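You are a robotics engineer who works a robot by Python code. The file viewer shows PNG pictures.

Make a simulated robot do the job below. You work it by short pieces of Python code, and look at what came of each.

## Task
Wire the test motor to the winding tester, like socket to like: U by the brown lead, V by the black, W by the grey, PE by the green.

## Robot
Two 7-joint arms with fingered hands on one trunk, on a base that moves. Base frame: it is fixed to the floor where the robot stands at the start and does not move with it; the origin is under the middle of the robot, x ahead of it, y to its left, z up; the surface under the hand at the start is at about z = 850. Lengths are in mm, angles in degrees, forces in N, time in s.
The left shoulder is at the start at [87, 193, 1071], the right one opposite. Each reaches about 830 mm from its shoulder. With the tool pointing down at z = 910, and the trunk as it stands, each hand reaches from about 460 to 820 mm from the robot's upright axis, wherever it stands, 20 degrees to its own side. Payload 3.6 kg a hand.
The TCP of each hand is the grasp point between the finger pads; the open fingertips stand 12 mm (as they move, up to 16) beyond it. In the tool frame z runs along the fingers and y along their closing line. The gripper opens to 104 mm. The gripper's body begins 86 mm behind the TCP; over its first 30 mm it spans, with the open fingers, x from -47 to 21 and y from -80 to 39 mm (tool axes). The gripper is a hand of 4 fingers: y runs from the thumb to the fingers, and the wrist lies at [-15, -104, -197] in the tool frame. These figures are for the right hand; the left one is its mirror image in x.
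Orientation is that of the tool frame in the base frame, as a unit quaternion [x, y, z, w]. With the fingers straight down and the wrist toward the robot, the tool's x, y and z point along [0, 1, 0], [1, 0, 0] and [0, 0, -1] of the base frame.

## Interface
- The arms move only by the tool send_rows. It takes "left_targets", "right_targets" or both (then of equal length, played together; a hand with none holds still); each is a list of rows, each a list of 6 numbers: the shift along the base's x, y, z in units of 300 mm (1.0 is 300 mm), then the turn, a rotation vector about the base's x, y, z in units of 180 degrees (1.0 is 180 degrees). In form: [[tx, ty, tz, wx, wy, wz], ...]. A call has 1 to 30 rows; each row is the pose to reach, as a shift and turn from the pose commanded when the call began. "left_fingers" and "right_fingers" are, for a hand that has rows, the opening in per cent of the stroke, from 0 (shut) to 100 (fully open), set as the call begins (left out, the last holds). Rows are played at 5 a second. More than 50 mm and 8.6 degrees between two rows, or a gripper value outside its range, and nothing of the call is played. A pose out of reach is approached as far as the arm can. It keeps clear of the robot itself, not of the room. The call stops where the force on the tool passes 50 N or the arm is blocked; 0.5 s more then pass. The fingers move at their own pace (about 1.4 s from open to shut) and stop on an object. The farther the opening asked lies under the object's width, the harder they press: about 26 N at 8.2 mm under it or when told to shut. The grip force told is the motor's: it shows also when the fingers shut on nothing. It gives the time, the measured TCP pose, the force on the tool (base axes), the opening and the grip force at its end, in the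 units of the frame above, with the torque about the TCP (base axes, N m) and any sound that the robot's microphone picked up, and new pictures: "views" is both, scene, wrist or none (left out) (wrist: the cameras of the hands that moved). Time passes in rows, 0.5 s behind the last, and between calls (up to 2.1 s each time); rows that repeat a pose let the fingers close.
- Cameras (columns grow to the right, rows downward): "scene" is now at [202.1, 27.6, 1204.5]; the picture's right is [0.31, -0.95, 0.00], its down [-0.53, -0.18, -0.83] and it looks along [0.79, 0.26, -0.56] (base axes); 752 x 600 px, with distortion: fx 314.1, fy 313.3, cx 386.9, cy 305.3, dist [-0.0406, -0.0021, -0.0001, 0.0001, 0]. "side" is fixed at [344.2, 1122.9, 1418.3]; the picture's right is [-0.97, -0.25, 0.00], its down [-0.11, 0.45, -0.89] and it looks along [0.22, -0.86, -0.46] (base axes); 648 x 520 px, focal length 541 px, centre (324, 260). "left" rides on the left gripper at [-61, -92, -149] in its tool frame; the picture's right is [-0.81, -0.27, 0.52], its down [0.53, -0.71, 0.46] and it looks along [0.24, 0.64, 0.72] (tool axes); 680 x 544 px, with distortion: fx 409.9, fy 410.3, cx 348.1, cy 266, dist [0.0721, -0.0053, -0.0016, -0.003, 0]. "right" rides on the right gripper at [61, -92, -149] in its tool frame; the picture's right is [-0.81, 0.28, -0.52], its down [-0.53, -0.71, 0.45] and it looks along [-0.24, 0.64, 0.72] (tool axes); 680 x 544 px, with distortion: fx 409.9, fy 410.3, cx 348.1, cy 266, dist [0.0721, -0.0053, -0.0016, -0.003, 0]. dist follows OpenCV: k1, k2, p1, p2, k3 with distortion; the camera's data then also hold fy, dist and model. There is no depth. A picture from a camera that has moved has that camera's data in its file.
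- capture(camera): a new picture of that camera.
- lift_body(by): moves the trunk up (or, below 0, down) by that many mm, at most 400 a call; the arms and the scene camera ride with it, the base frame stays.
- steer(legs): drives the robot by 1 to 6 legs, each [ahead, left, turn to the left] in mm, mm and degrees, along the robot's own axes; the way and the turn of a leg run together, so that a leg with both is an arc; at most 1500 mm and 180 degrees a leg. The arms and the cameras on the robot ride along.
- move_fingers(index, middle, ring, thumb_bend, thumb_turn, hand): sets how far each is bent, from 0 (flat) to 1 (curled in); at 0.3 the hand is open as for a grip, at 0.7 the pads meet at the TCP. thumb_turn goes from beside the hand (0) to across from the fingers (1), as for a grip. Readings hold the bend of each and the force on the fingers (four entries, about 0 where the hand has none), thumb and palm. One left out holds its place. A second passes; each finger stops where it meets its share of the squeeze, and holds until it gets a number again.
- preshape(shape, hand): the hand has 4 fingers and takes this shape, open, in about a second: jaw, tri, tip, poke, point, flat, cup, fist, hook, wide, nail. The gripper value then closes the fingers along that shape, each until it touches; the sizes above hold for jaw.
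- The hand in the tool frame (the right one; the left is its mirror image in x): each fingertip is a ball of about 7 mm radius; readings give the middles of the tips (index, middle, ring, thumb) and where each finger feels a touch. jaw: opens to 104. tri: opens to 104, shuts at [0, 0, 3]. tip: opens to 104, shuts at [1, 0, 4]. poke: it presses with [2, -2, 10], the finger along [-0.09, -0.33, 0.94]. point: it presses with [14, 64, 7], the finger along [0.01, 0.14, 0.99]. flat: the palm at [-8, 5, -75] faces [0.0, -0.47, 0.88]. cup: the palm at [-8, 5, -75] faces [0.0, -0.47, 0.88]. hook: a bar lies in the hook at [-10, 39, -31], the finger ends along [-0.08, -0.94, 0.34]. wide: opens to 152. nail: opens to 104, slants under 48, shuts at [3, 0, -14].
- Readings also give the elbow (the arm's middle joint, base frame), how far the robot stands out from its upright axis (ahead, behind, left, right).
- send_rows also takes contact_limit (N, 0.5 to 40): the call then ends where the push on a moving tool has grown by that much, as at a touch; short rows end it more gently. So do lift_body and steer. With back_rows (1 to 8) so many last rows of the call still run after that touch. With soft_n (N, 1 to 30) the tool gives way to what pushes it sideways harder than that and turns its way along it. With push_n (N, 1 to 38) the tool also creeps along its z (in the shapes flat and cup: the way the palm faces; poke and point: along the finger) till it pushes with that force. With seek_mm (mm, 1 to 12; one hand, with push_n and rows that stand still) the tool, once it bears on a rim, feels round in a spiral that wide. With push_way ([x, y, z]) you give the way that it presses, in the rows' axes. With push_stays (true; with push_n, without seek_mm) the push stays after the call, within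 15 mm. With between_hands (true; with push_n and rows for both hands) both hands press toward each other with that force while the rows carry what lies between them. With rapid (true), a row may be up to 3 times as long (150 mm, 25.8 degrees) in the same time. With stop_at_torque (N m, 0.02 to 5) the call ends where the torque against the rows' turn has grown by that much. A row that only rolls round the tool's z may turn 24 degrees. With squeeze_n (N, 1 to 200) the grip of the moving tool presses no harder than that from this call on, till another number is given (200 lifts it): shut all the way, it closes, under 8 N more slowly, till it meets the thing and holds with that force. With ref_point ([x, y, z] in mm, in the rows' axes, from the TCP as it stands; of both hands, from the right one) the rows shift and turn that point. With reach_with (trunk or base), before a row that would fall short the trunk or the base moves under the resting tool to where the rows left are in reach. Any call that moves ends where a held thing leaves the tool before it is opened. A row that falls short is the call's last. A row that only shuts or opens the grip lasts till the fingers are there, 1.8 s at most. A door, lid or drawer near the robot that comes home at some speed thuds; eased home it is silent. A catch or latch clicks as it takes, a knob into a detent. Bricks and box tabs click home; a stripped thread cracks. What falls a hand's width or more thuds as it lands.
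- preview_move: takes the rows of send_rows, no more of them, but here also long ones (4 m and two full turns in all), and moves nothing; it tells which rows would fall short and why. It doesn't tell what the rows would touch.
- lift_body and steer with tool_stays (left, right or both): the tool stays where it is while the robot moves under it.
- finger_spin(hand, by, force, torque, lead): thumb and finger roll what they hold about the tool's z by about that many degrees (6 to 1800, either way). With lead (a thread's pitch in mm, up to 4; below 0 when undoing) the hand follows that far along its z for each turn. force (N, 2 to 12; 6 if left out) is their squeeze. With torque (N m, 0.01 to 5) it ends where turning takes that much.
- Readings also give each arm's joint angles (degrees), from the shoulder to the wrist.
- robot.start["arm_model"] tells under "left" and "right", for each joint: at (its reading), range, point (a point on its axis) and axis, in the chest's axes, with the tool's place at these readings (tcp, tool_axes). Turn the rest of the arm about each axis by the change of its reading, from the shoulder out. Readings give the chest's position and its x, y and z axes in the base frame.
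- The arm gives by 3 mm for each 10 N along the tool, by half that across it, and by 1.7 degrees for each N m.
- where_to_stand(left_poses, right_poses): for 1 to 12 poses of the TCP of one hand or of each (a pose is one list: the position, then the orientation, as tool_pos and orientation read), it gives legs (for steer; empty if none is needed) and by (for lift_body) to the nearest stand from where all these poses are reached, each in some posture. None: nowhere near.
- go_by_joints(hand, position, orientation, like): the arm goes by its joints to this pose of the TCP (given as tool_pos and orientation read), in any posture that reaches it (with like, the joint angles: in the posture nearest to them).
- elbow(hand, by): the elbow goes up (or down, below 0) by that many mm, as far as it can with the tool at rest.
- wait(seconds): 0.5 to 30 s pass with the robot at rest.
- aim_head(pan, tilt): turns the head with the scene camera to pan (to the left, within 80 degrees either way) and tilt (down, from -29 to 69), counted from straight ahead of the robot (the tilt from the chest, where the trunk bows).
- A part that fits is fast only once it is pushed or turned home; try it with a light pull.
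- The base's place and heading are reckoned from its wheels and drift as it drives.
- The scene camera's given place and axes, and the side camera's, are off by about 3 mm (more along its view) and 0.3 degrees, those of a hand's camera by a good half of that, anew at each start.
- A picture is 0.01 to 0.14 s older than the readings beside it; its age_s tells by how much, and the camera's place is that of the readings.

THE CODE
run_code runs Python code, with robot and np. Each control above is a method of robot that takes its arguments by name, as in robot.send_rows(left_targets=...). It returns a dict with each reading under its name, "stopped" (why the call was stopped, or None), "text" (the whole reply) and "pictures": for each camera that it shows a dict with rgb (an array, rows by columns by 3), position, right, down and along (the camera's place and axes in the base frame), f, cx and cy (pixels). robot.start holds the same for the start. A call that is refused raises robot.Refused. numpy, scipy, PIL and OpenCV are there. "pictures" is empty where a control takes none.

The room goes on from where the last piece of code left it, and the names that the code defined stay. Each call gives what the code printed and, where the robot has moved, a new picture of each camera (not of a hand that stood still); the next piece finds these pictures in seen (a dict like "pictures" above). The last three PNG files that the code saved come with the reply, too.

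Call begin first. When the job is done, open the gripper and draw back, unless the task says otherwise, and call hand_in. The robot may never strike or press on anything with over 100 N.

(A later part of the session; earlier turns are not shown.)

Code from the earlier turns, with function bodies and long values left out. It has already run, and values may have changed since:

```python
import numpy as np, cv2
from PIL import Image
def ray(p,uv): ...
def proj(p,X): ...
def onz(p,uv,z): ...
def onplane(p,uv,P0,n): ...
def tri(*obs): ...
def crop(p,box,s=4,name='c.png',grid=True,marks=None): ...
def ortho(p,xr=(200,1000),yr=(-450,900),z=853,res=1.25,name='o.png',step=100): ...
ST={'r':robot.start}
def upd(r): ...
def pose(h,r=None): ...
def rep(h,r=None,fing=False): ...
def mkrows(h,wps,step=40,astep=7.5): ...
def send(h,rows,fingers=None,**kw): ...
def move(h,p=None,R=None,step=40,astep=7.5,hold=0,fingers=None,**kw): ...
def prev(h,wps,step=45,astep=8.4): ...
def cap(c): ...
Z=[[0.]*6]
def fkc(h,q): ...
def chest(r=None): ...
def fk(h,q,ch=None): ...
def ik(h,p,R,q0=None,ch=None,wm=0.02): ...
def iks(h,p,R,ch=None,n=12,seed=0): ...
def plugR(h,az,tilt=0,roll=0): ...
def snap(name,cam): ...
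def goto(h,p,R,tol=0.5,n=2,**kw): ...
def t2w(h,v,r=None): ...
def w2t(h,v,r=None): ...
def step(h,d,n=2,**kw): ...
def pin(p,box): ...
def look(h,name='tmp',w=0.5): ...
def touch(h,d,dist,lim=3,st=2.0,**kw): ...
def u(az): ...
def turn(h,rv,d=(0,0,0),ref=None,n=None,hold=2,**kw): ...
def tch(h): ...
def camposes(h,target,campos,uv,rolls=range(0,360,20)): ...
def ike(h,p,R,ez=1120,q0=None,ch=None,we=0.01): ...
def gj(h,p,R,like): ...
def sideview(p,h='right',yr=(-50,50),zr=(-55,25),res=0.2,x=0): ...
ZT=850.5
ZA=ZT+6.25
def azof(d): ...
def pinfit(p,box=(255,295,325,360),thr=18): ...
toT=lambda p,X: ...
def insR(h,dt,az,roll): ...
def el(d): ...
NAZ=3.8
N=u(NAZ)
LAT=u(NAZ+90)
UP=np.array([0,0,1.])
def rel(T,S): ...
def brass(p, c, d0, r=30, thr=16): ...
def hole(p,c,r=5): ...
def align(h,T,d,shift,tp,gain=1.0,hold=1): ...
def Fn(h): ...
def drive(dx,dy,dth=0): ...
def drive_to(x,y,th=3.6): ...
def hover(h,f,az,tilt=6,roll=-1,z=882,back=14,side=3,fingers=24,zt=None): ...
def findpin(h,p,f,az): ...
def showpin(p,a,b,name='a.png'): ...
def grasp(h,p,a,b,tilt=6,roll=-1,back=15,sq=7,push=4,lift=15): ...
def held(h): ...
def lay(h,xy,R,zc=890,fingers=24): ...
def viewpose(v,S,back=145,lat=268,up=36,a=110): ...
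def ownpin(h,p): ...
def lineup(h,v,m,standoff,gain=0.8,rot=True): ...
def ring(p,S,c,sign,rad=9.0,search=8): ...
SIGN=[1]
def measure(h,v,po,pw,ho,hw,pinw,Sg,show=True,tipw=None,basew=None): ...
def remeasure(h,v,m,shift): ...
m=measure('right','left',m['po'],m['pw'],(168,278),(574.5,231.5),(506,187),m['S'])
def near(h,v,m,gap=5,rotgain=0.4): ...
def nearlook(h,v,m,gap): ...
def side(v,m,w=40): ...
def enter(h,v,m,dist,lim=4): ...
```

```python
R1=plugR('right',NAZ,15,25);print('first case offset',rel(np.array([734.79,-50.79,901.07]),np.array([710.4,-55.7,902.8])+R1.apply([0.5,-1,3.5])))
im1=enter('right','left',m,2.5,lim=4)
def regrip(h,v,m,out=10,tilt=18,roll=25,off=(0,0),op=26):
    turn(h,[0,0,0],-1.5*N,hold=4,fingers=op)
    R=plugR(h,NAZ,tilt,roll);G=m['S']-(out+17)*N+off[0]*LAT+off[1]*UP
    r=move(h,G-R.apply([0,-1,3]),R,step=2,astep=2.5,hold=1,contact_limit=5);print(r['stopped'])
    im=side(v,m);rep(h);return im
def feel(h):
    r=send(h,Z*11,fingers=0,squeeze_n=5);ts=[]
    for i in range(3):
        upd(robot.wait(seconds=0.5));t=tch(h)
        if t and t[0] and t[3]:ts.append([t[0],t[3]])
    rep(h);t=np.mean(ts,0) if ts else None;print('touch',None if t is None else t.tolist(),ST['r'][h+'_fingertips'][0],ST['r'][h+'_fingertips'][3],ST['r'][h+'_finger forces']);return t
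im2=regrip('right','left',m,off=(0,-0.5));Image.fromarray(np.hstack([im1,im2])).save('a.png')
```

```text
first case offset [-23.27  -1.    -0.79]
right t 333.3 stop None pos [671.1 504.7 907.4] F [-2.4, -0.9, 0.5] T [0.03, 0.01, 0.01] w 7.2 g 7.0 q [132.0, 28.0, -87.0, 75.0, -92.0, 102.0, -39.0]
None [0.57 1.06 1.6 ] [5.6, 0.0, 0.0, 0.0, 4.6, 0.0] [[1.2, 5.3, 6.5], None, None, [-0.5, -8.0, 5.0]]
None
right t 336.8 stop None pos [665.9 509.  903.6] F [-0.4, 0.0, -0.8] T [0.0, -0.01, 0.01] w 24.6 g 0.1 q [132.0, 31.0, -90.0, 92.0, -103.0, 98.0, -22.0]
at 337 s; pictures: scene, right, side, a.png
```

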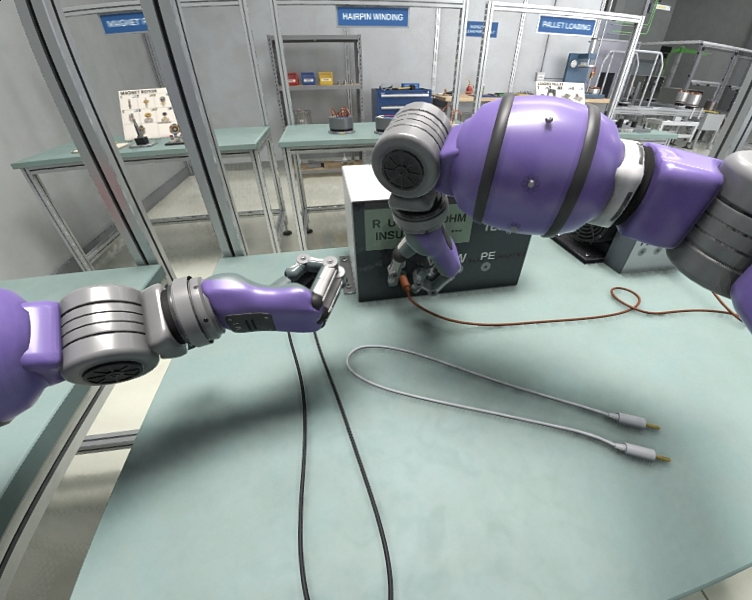

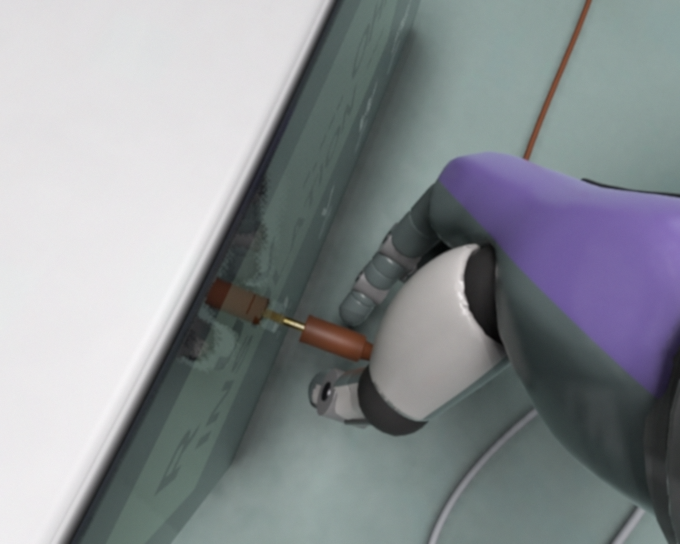

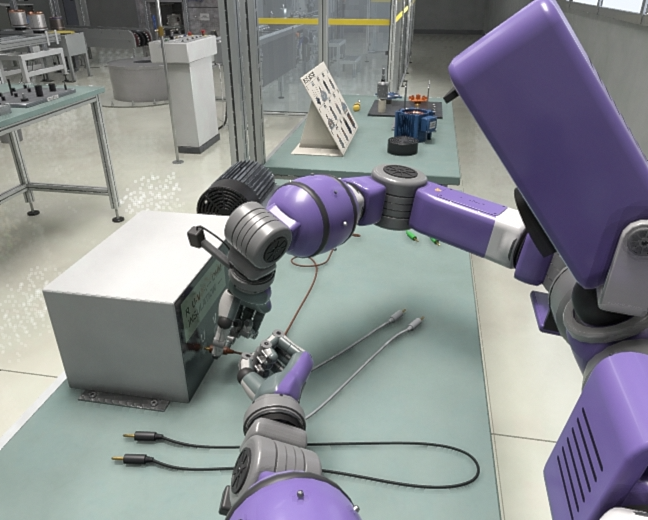

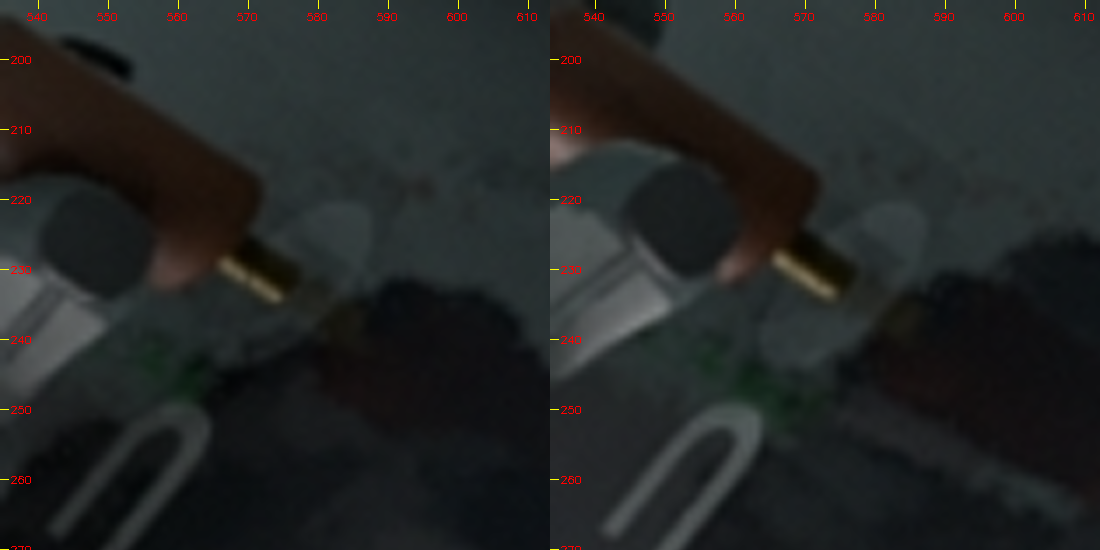

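```python
po=look('right');crop(po,(270,290,390,400),6,'a.png')
turn('right',[0,0,0],-2*LAT,hold=1)
t=feel('right');po=look('right',w=0);crop(po,(270,290,390,400),6,'b.png');
```

```text
right t 342.5 stop None pos [665.9 506.1 902.5] F [-0.3, -0.5, 0.3] T [-0.01, -0.02, -0.04] w 6.7 g 5.1 q [132.0, 32.0, -90.0, 92.0, -103.0, 98.0, -22.0]
touch [[1.0999999999999999, 5.5, 4.6], [0.30000000000000004, -7.033333333333334, 3.766666666666667]] [0.9, 10.4, 3.6] [-0.5, -12.5, 3.5] [5.2, 0.0, 0.0, 0.0, 4.5, 0.1]
at 343 s; pictures: scene, right, side, a.png, b.png
```

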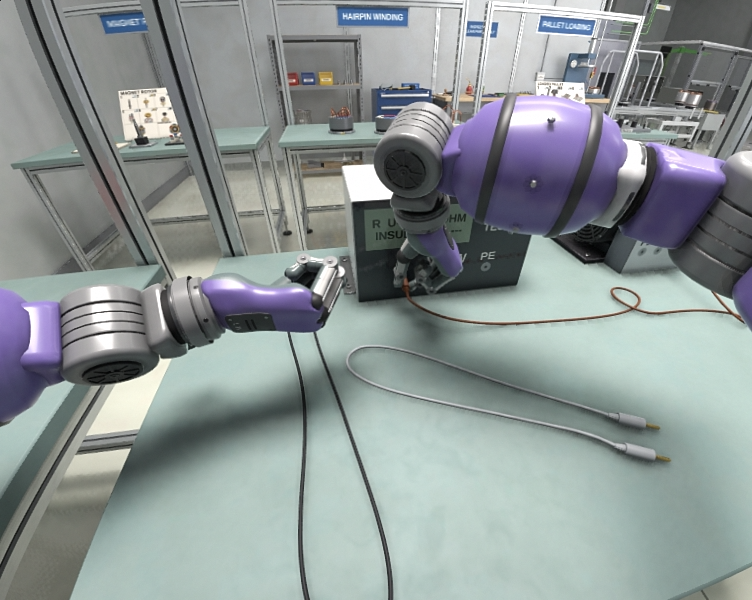

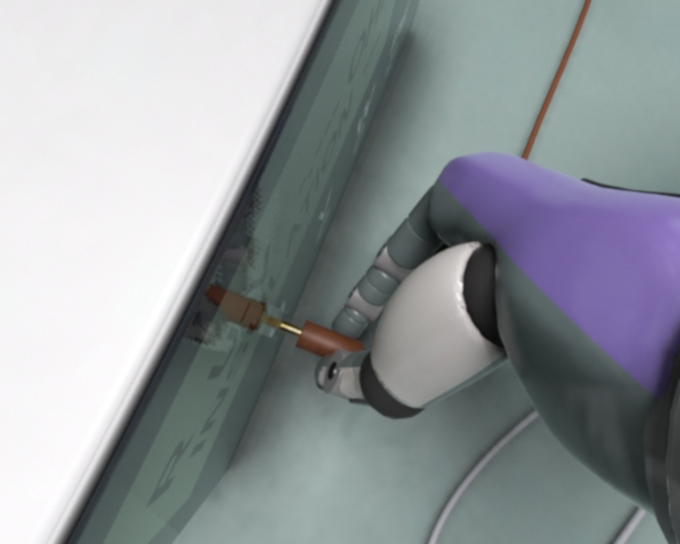

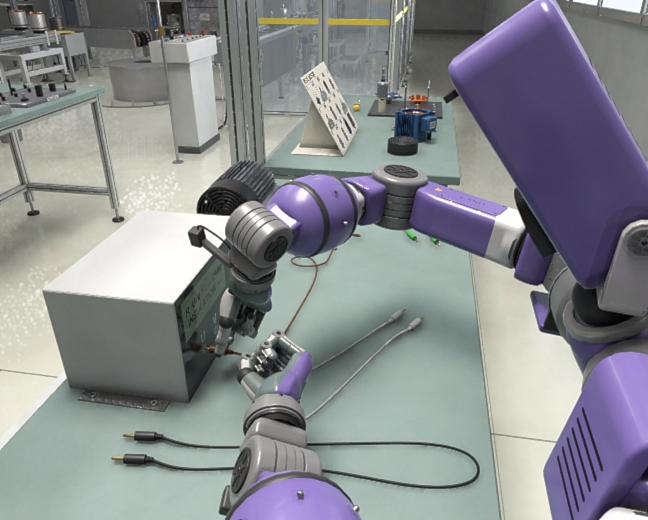

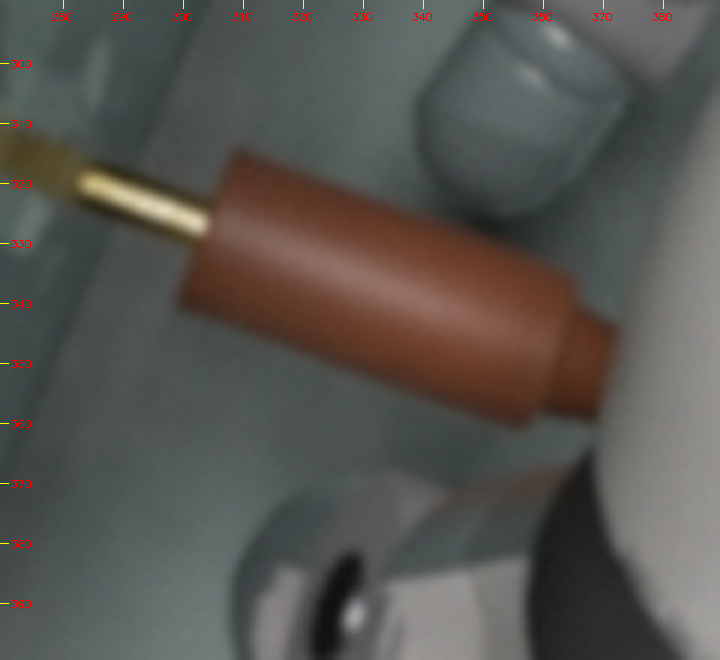

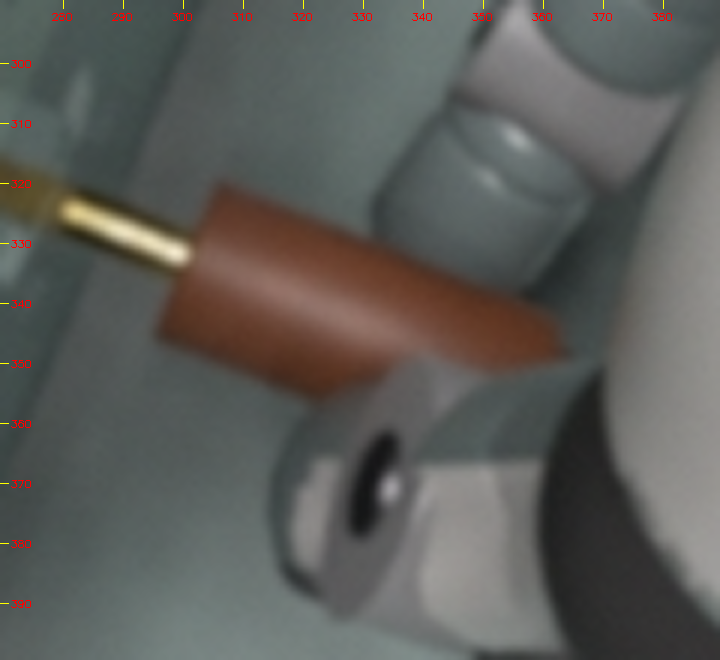

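```python
def deeper(h,dz,dy=0,dn=0):
    send(h,Z*3,fingers=20);R=pose(h)[1];turn(h,[0,0,0],R.apply([0,dy,dz])+dn*N,hold=1);return feel(h)
def heard(r):return [l for l in r['text'].split('\n') if l.startswith('heard')]
def home(h,v,m,first=7,maxn=6):
    r=send(h,Z*5,squeeze_n=23);rep(h);print(tch(h));p0=pose(h)[0];ims=[];snapd=False
    for i in range(maxn):
        r=touch(h,N,first if i==0 else 3.5,lim=16,st=1.2);hd=heard(r);st=r['stopped'];r2=upd(robot.wait(seconds=0.6));hd+=heard(r2)
        F=np.array(r2.get(h+'_mean force',r2[h+'_ft_force']))@N
        print(st,rel(p0,pose(h)[0]),'F',round(F,1),'g',r2[h+'_gripper_force'],tch(h),hd)
        if hd:snapd=True
        if hd or F<-22 or r2[h+'_gripper_force']<12:break
    return snapd,side(v,m)
t=deeper('right',1.5)
if t is not None and t[:,2].mean()<3.9:
    ok,im=home('right','left',m);Image.fromarray(im).save('a.png')
```

```text
right t 349.1 stop None pos [666.5 506.9 901.3] F [-0.3, -0.4, 0.3] T [-0.01, -0.01, 0.02] w 8.0 g 5.2 q [132.0, 32.0, -90.0, 92.0, -103.0, 98.0, -22.0]
touch [[0.9666666666666668, 5.233333333333333, 3.9333333333333336], [-0.06666666666666667, -8.266666666666667, 3.233333333333333]] [1.1, 10.1, 3.9] [0.4, -13.4, 3.3] [5.5, 0.0, 0.0, 0.0, 5.1, 0.0]
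right t 350.2 stop None pos [668.4 507.4 902.2] F [3.0, -0.8, 0.3] T [0.01, 0.01, -0.03] w 4.6 g 23.5 q [132.0, 32.0, -90.0, 92.0, -103.0, 98.0, -22.0]
[[0.8, 5.8, 3.7], None, None, [0.1, -7.6, 2.6]]
None [ 1.84 -1.02 -0.6 ] F -7.5 g 23.2 [[0.8, 5.9, 4.7], None, None, [-1.8, -6.6, 3.1]] []
None [ 3.44 -1.03 -0.7 ] F -11.2 g 22.9 [[0.9, 6.7, 3.8], None, None, [-0.6, -7.0, 3.5]] []
None [ 8.01 -0.13 -1.9 ] F -10.3 g 23.5 [[0.4, 6.6, 4.1], None, None, [-1.0, -7.9, 2.3]] ['heard: snap']
at 356 s; pictures: scene, right, side, a.png
```

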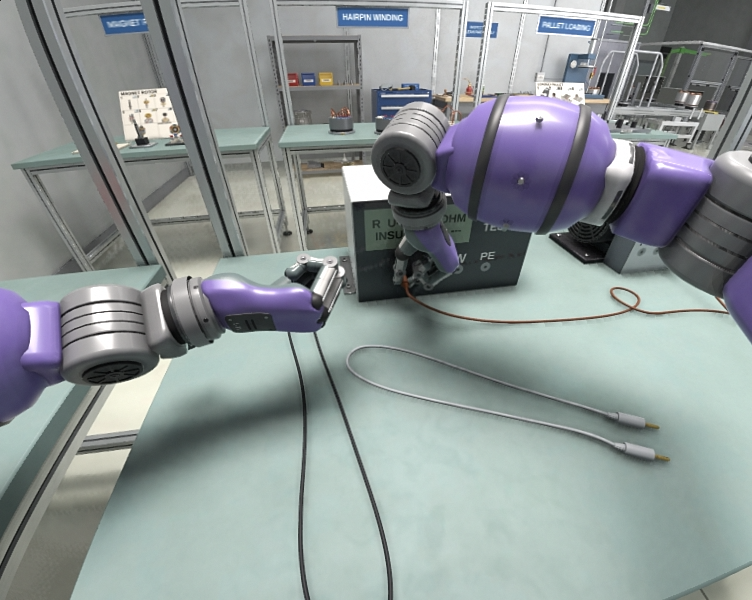

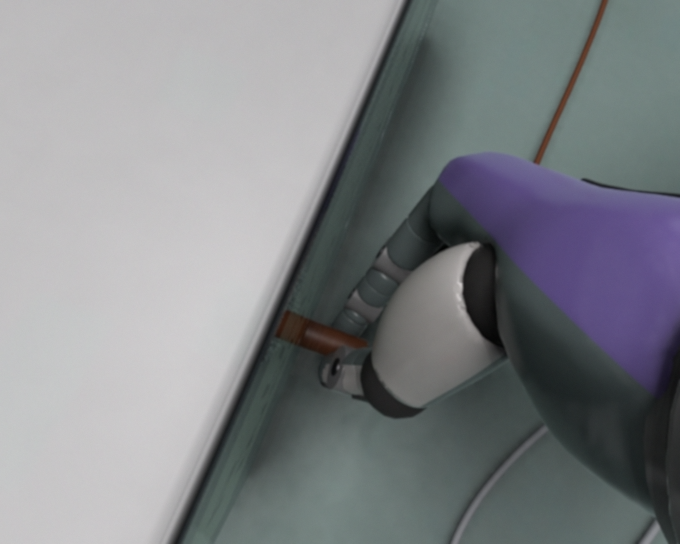

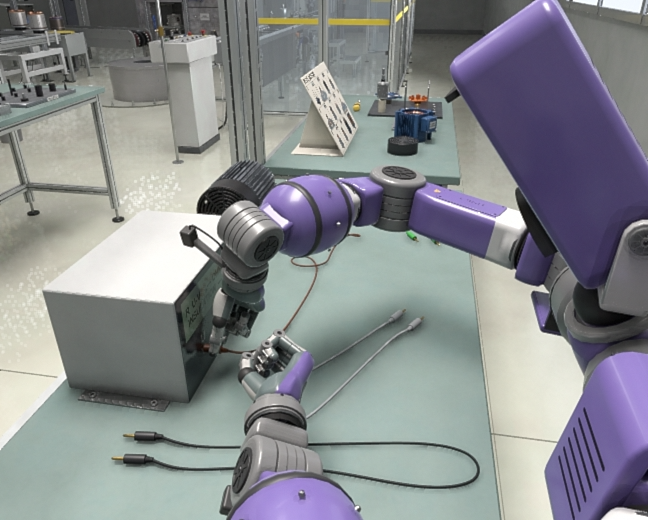

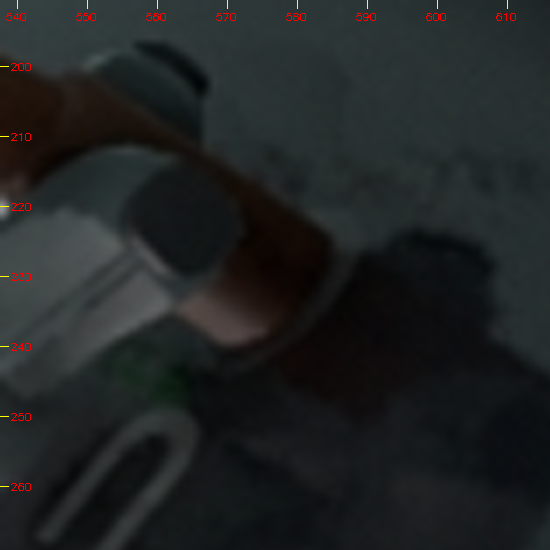

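```python
def finish(h,v,m,op=26):
    F=Fn(h)
    for i in range(3):
        if F>2:break
        turn(h,[0,0,0],-min(9,(3.2-F)/1.9)*N,n=3,hold=1);F=Fn(h);print('pull',round(F,1),heard(ST['r']))
    im1=side(v,m)
    turn(h,[0,0,0],(F+1)/1.9*N,n=1,hold=1)
    send(h,Z*5,fingers=op)
    R=pose(h)[1];turn(h,[0,0,0],R.apply([0,0,-22])-3*N,n=3,hold=0);turn(h,[0,0,0],-35*N+40*UP,n=3,hold=1);rep(h)
    im2=side(v,m);po=look(h,w=0);c=proj(po,m['S']-15*N);im3=crop(po,(c[0]-55,c[1]-55,c[0]+55,c[1]+55),5,None)
    hh=min(x.shape[0] for x in(im1,im2,im3));Image.fromarray(np.hstack([x[:hh] for x in(im1,im2,im3)])).save('a.png')
finish('right','left',m);STU=m['S'].copy()
```

```text
pull 2.5 []
right t 363.0 stop None pos [632.  495.5 960.3] F [0.1, -0.2, -0.1] T [-0.01, 0.03, 0.01] w 28.4 g 0.0 q [140.0, 35.0, -88.0, 99.0, -96.0, 103.0, -20.0]
at 364 s; pictures: scene, right, side, a.png
```

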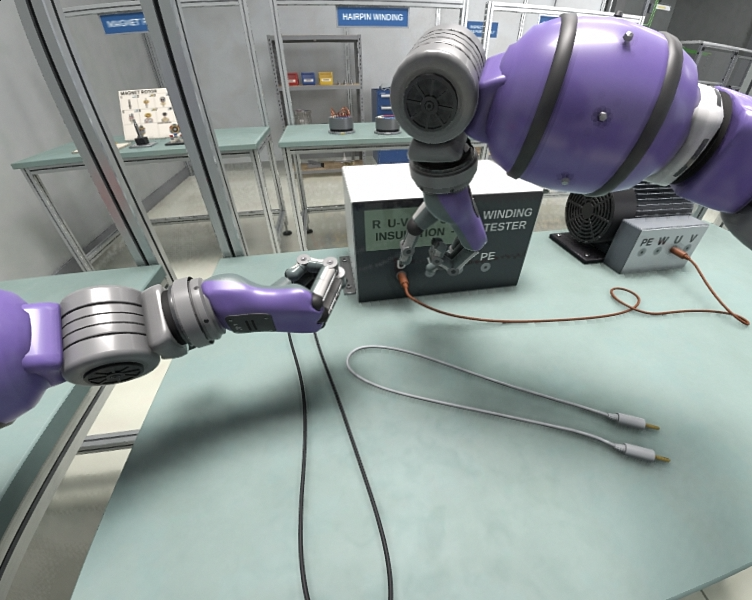

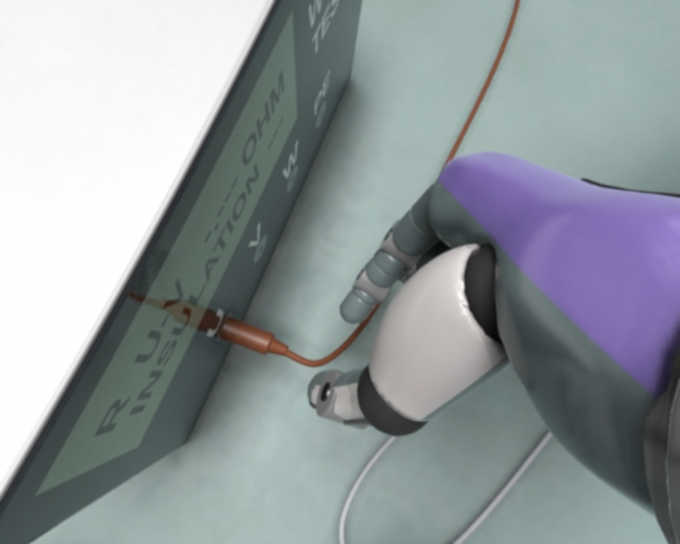

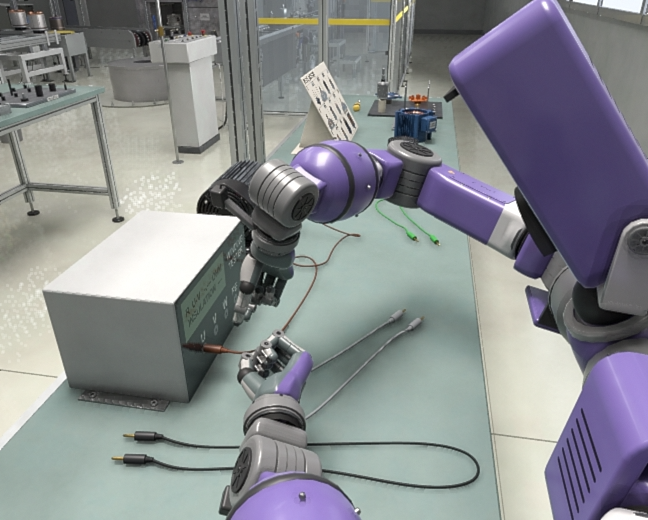

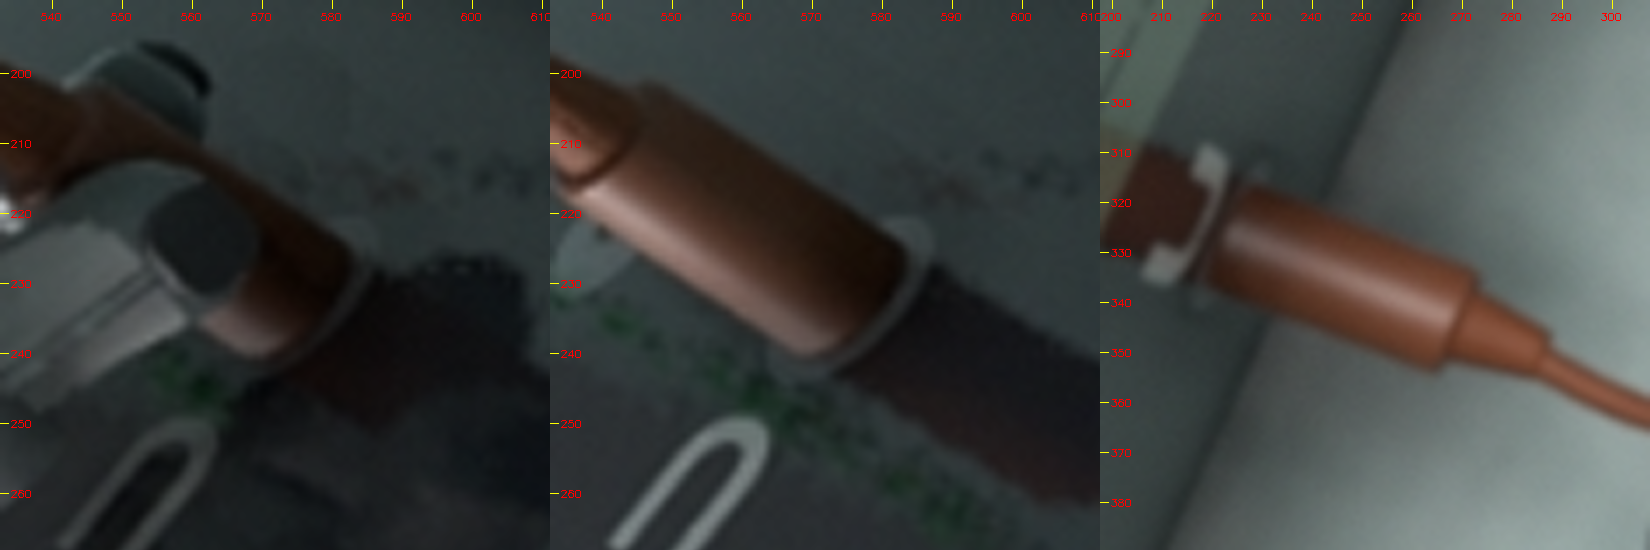

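```python
pv,Rv=pose('left');move('left',pv-40*N+110*LAT+70*UP,Rv);move('left',pv-80*N+150*LAT+170*UP,Rv);rep('left');print(ST['r']['left_elbow'],ST['r']['stands out'])
move('right',[560,470,1060],plugR('right',15,6,15));rep('right')
r=upd(robot.aim_head(pan=70,tilt=25));Image.fromarray(r['pictures']['scene']['rgb']).save('a.png')
r=upd(robot.aim_head(pan=5,tilt=42));s=r['pictures']['scene']
```

```text
left t 365.9 stop None pos [ 495.7  750.8 1173.8] F [0.3, 0.4, 0.1] T [0.0, 0.03, 0.03] w 0.2 g 0.0 q [25.0, 96.0, 30.0, 126.0, 2.0, 35.0, -4.0]
[139.5, 1086.3, 1098.8] [600.0, 287.0, 571.0, 413.0]
right t 367.3 stop None pos [ 558.1  470.8 1061.2] F [0.3, 0.6, -0.4] T [0.0, 0.01, -0.02] w 28.4 g 0.0 q [159.0, 34.0, -94.0, 98.0, -78.0, 115.0, -38.0]
at 371 s; pictures: scene, right, left, side, a.png
```

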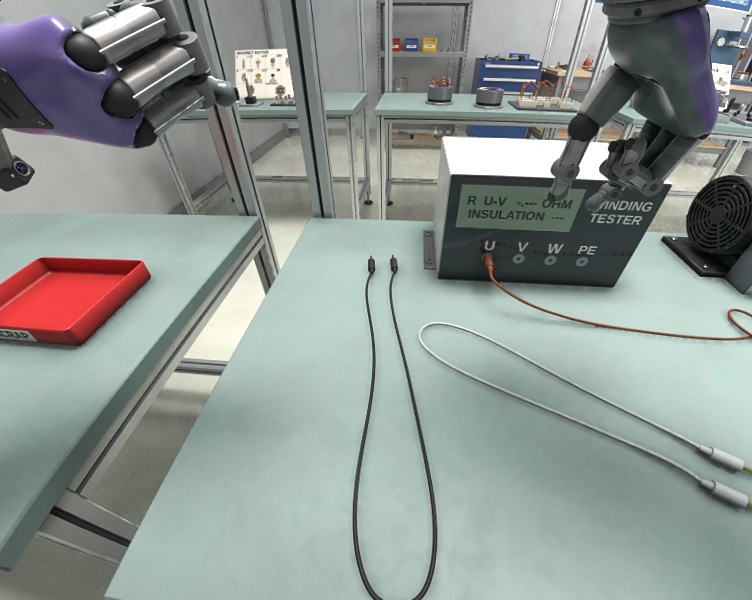

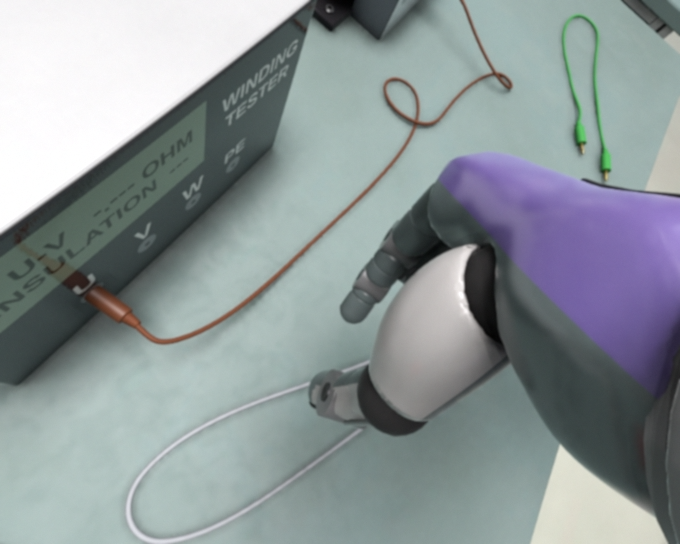

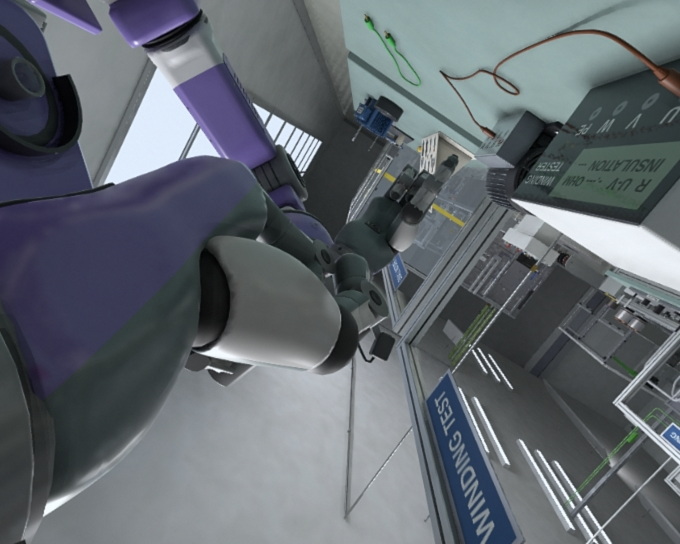

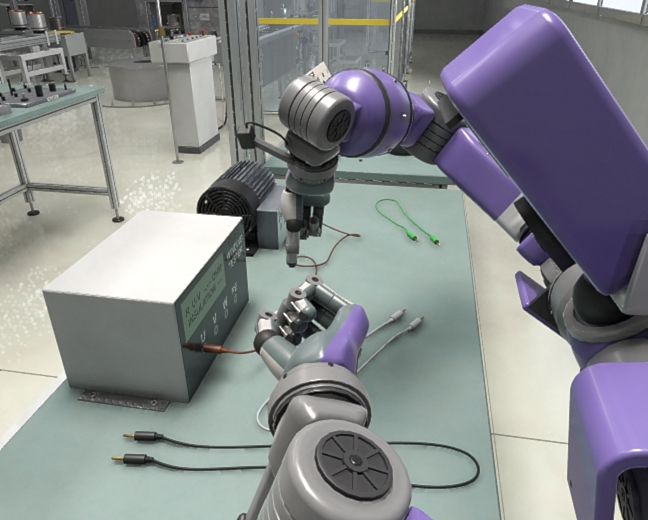

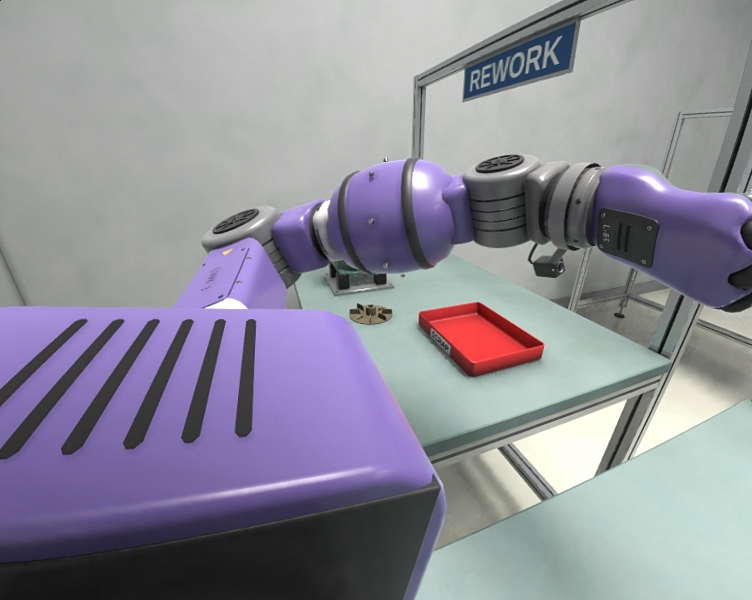

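```python
b1=[onz(s,uv,ZA) for uv in[(392.5,254.5),(393.3,258.5),(394,270)]];b2=[onz(s,uv,ZA) for uv in[(371.5,255),(371.5,259),(371.3,271)]];print(b1,b2)
print('tester corner',onz(s,(438,278),ZT),'flange',onz(s,(424,268),ZT),onz(s,(424,231),ZT))
drive_to(30,830)
f=b1[2]+28*u(8);R=plugR('right',8,6,0)
q,e,m_=ike('right',f-15*u(8)+[0,0,5],R);print(q,e,m_,fk('right',q)[2][[3,5]])
print(prev('right',[([620,670,960],R),([715,662,930],R),([715,662,862],R)])['text'])
```

```text
[array([748.94, 663.28, 856.75]), array([735.85, 660.02, 856.75]), array([700.19, 653.98, 856.75])] [array([741.47, 701.69, 856.75]), array([728.31, 699.21, 856.75]), array([691.38, 692.63, 856.75])]
tester corner [696.78 576.85 850.5 ] flange [723.04 602.59 850.5 ] [859.22 610.82 850.5 ]
drive stopped in leg 1: the robot was blocked (the scanner: something stands in the base's way); the commanded pose is now the measured one [33.8, 716.0, 3.6]
[ 136.16    1.1  -116.76   48.67  -95.8    97.81  -49.11] 0.010422693090892752 17.190353609374426 [[ 446.02  568.51 1101.98]
 [ 663.39  754.27 1056.42]]
every row is in reach
right fingertips at the last pose, as now bent (base frame): [[717.0, 642.0, 857.0], [700.0, 664.0, 908.0], [683.0, 665.0, 913.0], [711.0, 683.0, 858.0]]
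at 377 s; pictures: scene, right, left, side
```

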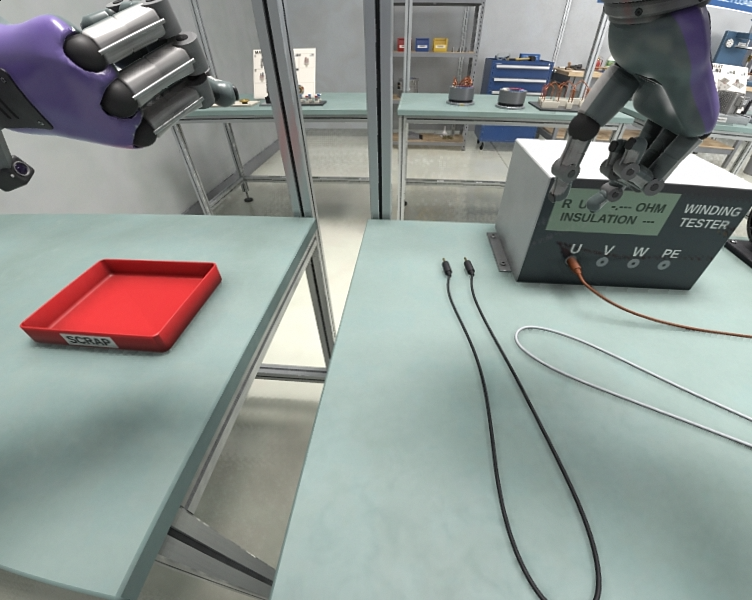

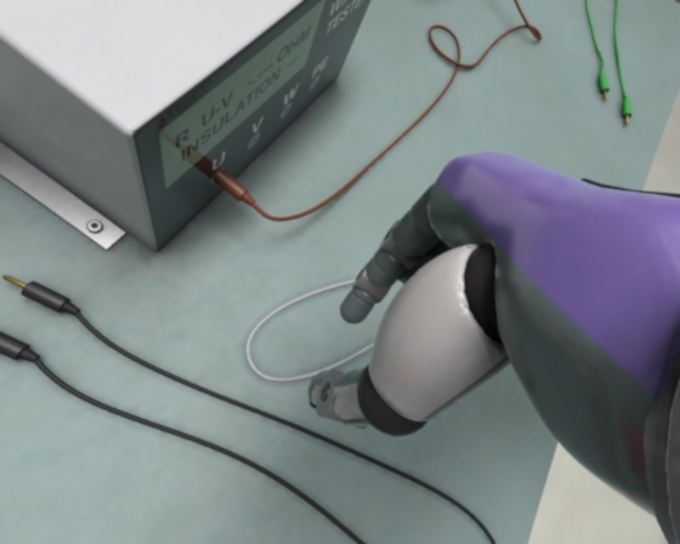

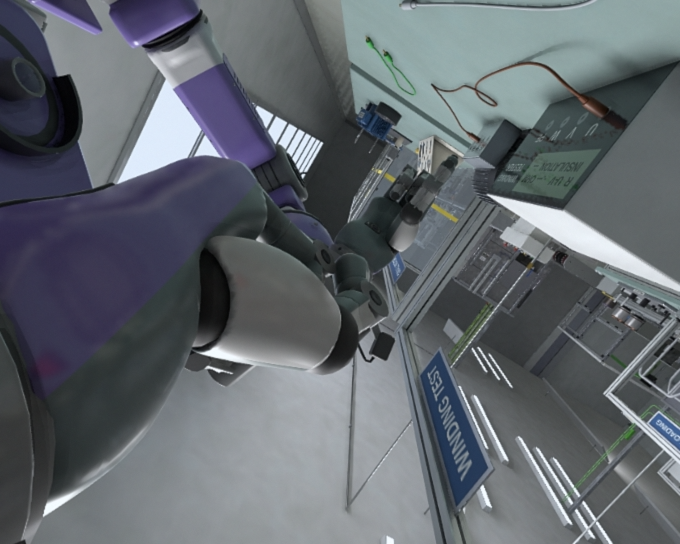

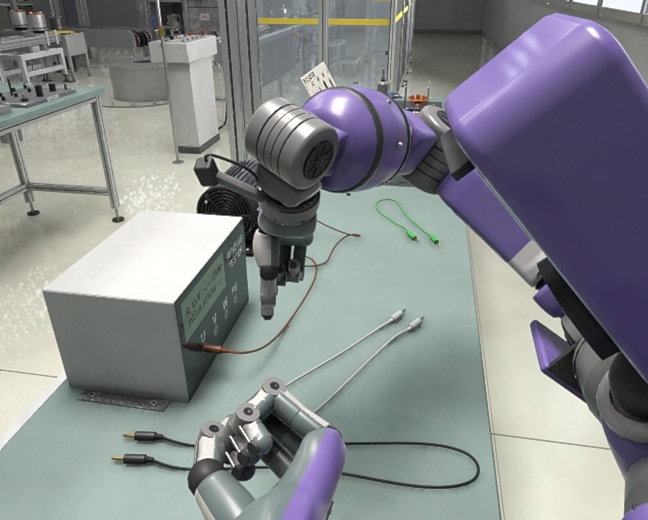

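```python
p=look('right');t=onz(p,(3,277.5),ZA);f=onz(p,(25,286),ZA);rr=onz(p,(65,303),ZA);print(t,f,rr,azof(t-rr))
az=azof(t-rr)
move('right',[620,670,970],plugR('right',az,6,0),fingers=24)
p=hover('right',f,az,roll=0,zt=930);a,b=findpin('right',p,f,az);showpin(p,a,b);print(onz(p,a,ZA),onz(p,b,ZA))
```

```text
[746.8  677.04 856.75] [732.57 672.5  856.75] [704.67 664.64 856.75] 16.40903473001844
right t 380.7 stop None pos [721.4 671.9 881.6] F [1.2, 0.7, 0.3] T [0.01, 0.0, 0.04] w 23.2 g 0.0 q [137.0, 2.0, -113.0, 51.0, -100.0, 96.0, -56.0]
[747.64 675.44 856.75] [729.58 671.46 856.75]
at 381 s; pictures: scene, right, side, a.png
```

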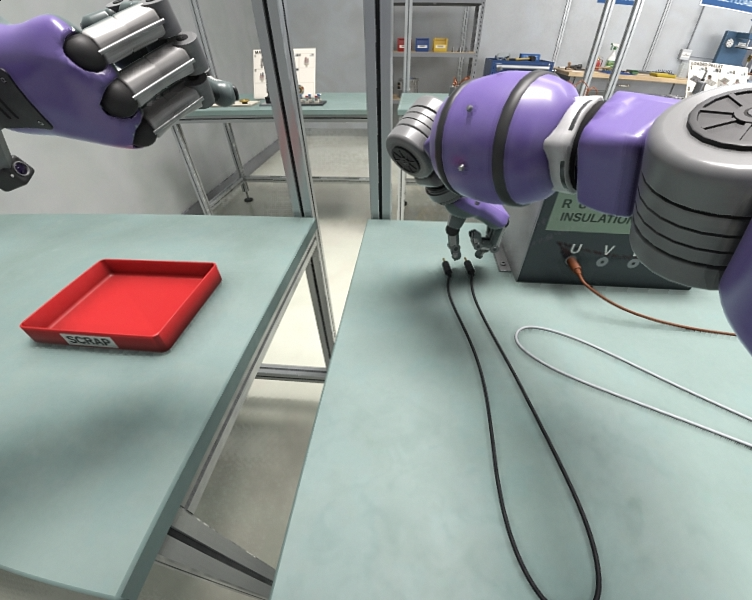

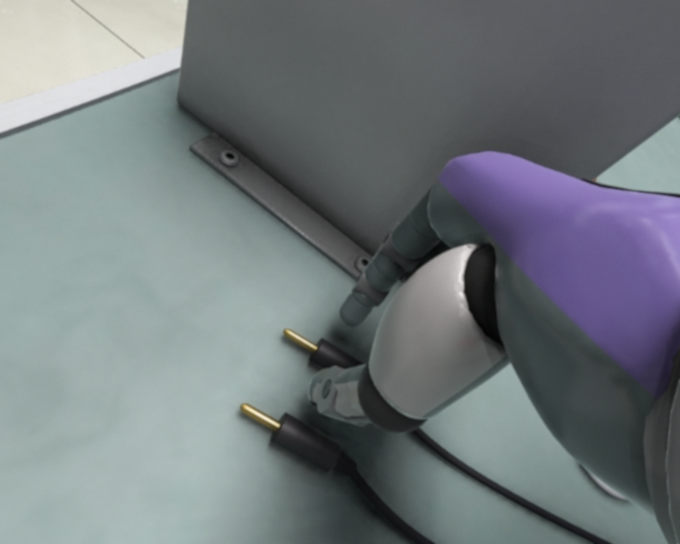

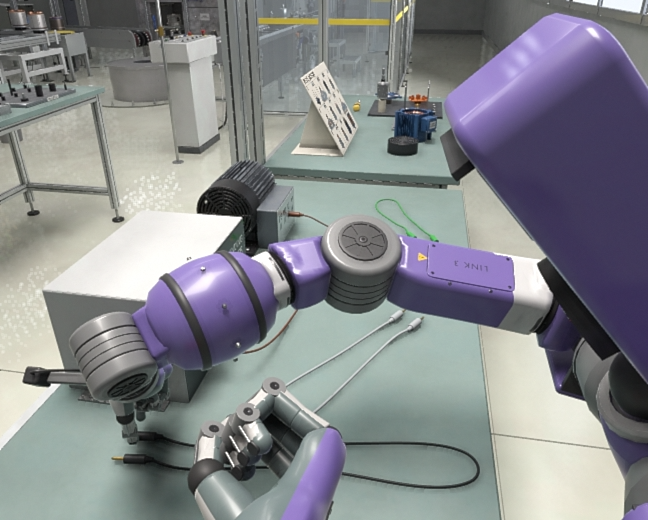

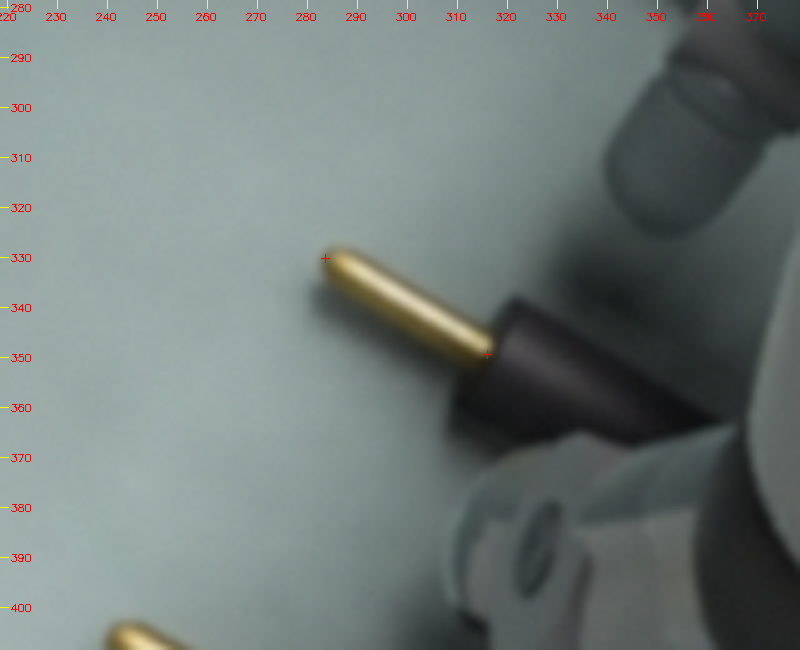

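```python
p=grasp('right',p,a,b,roll=0,tilt=7);print(pinfit(p));assert held('right')
R=plugR('right',20,7,12)
r=move('right',[690,668,935],None,step=12);r=move('right',[610,640,985],R,step=12,hold=1);rep('right');print(held('right'),tch('right'))
r=upd(robot.aim_head(pan=-10,tilt=50))
```

```text
plug [747.64 675.44 856.75] [729.58 671.46 856.75] 12.4 18.5
corr [-6.87 -5.41  0.  ] [ 0.04 -0.62 -4.04]
right t 384.8 stop stopped in row 8 (right hand): the force on the tool changed by as much as was asked; the commanded pose now lies on the row's line, as far along as the tool got pos [716.5 666.6 862.2] F [0.5, -0.7, -0.4] T [0.0, 0.02, 0.02] w 23.5 g 0.0 q [135.0, 2.0, -113.0, 51.0, -101.0, 97.0, -50.0]
None
right t 388.8 stop None pos [716.8 667.  861.7] F [0.0, 0.3, 3.5] T [0.0, 0.05, -0.01] w 7.8 g 7.1 q [135.0, 2.0, -114.0, 51.0, -101.0, 97.0, -50.0]
[[1.1, 6.2, 5.4], None, None, [-1.2, -7.6, 6.1]] [7.1, 0.0, 0.0, 0.0, 8.3, 0.0]
None
right t 390.4 stop None pos [716.2 666.3 874.2] F [0.5, -0.7, 0.2] T [-0.03, 0.03, 0.02] w 7.4 g 6.5 q [136.0, 2.0, -113.0, 52.0, -100.0, 98.0, -51.0]
   tips [[0.2, 9.3, 4.1], [-7.8, -3.2, -58.4], [-24.5, -4.6, -66.2], [-0.8, -11.6, 3.0]] ff [6.0, 0.1, 0.1, 0.0, 5.8, 0.0] bend [0.67, 1.0, 1.0, 0.66, 1.0]
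[[1.1, 6.4, 4.5], None, None, [0.2, -7.5, 5.1]]
(array([277.6 , 319.75]), array([315.21, 337.36]), np.float64(25.090724305174135))
right t 394.4 stop None pos [610.5 639.8 984.8] F [-0.6, 0.0, -0.1] T [0.02, 0.02, 0.0] w 7.4 g 6.5 q [151.0, 27.0, -101.0, 91.0, -89.0, 104.0, -44.0]
True [[1.8, 6.1, 5.0], None, None, [0.7, -7.0, 5.0]]
at 396 s; pictures: scene, right, side
```

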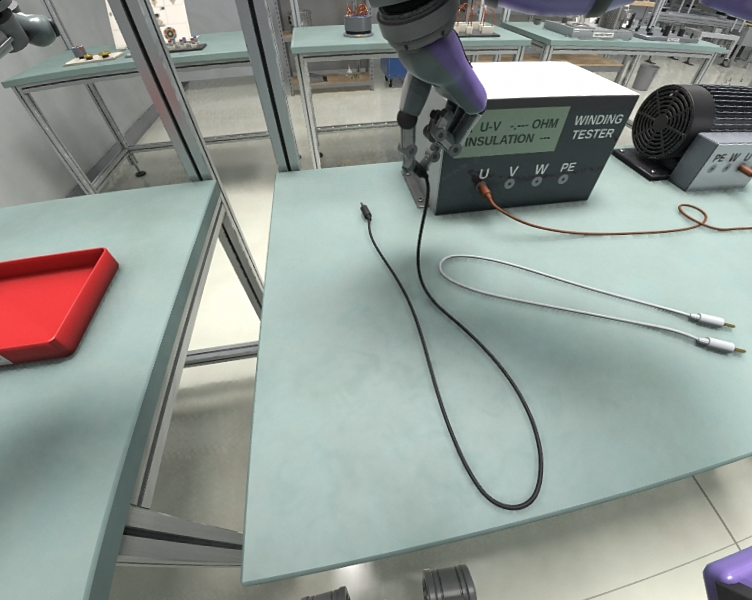

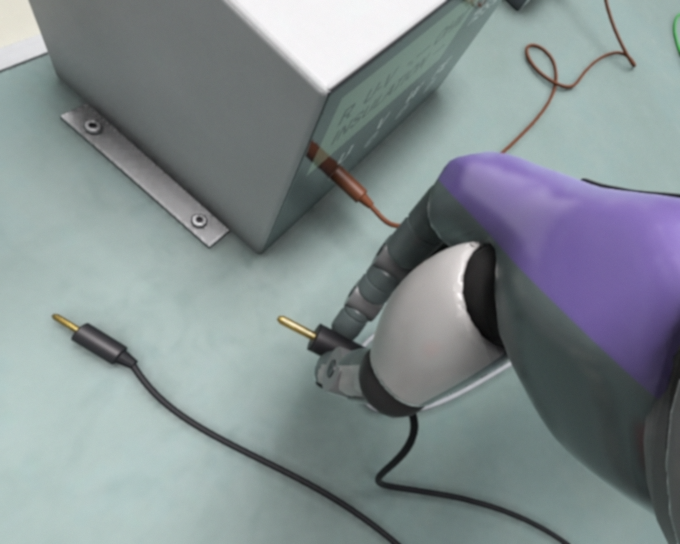

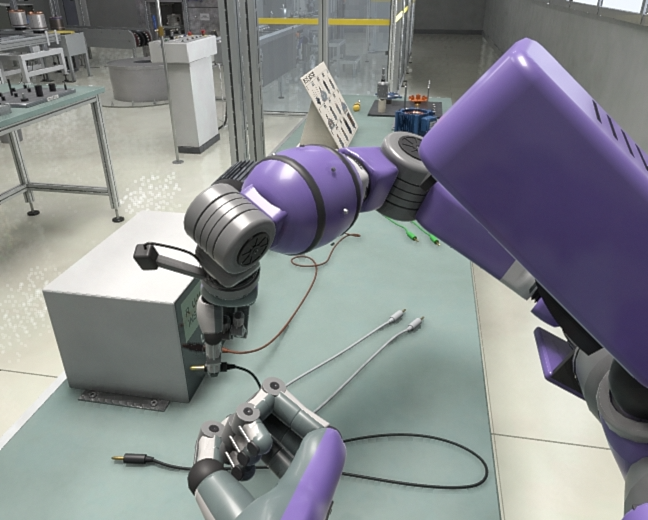

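```python
r=move('right',[600,630,1020],None,step=12)
drive(0,-340);rep('right');print(held('right'),tch('right'))
r=upd(robot.aim_head(pan=15,tilt=48))
```

```text
drive None [61.3, 371.8, 3.9]
right t 400.5 stop None pos [ 621.8  289.9 1020.4] F [-0.3, 0.2, 0.2] T [0.03, -0.02, 0.03] w 7.4 g 7.0 q [154.0, 28.0, -99.0, 91.0, -86.0, 108.0, -46.0]
True [[0.7, 6.4, 4.9], None, None, [0.9, -6.7, 5.1]]
at 402 s; pictures: scene, right, left, side
```

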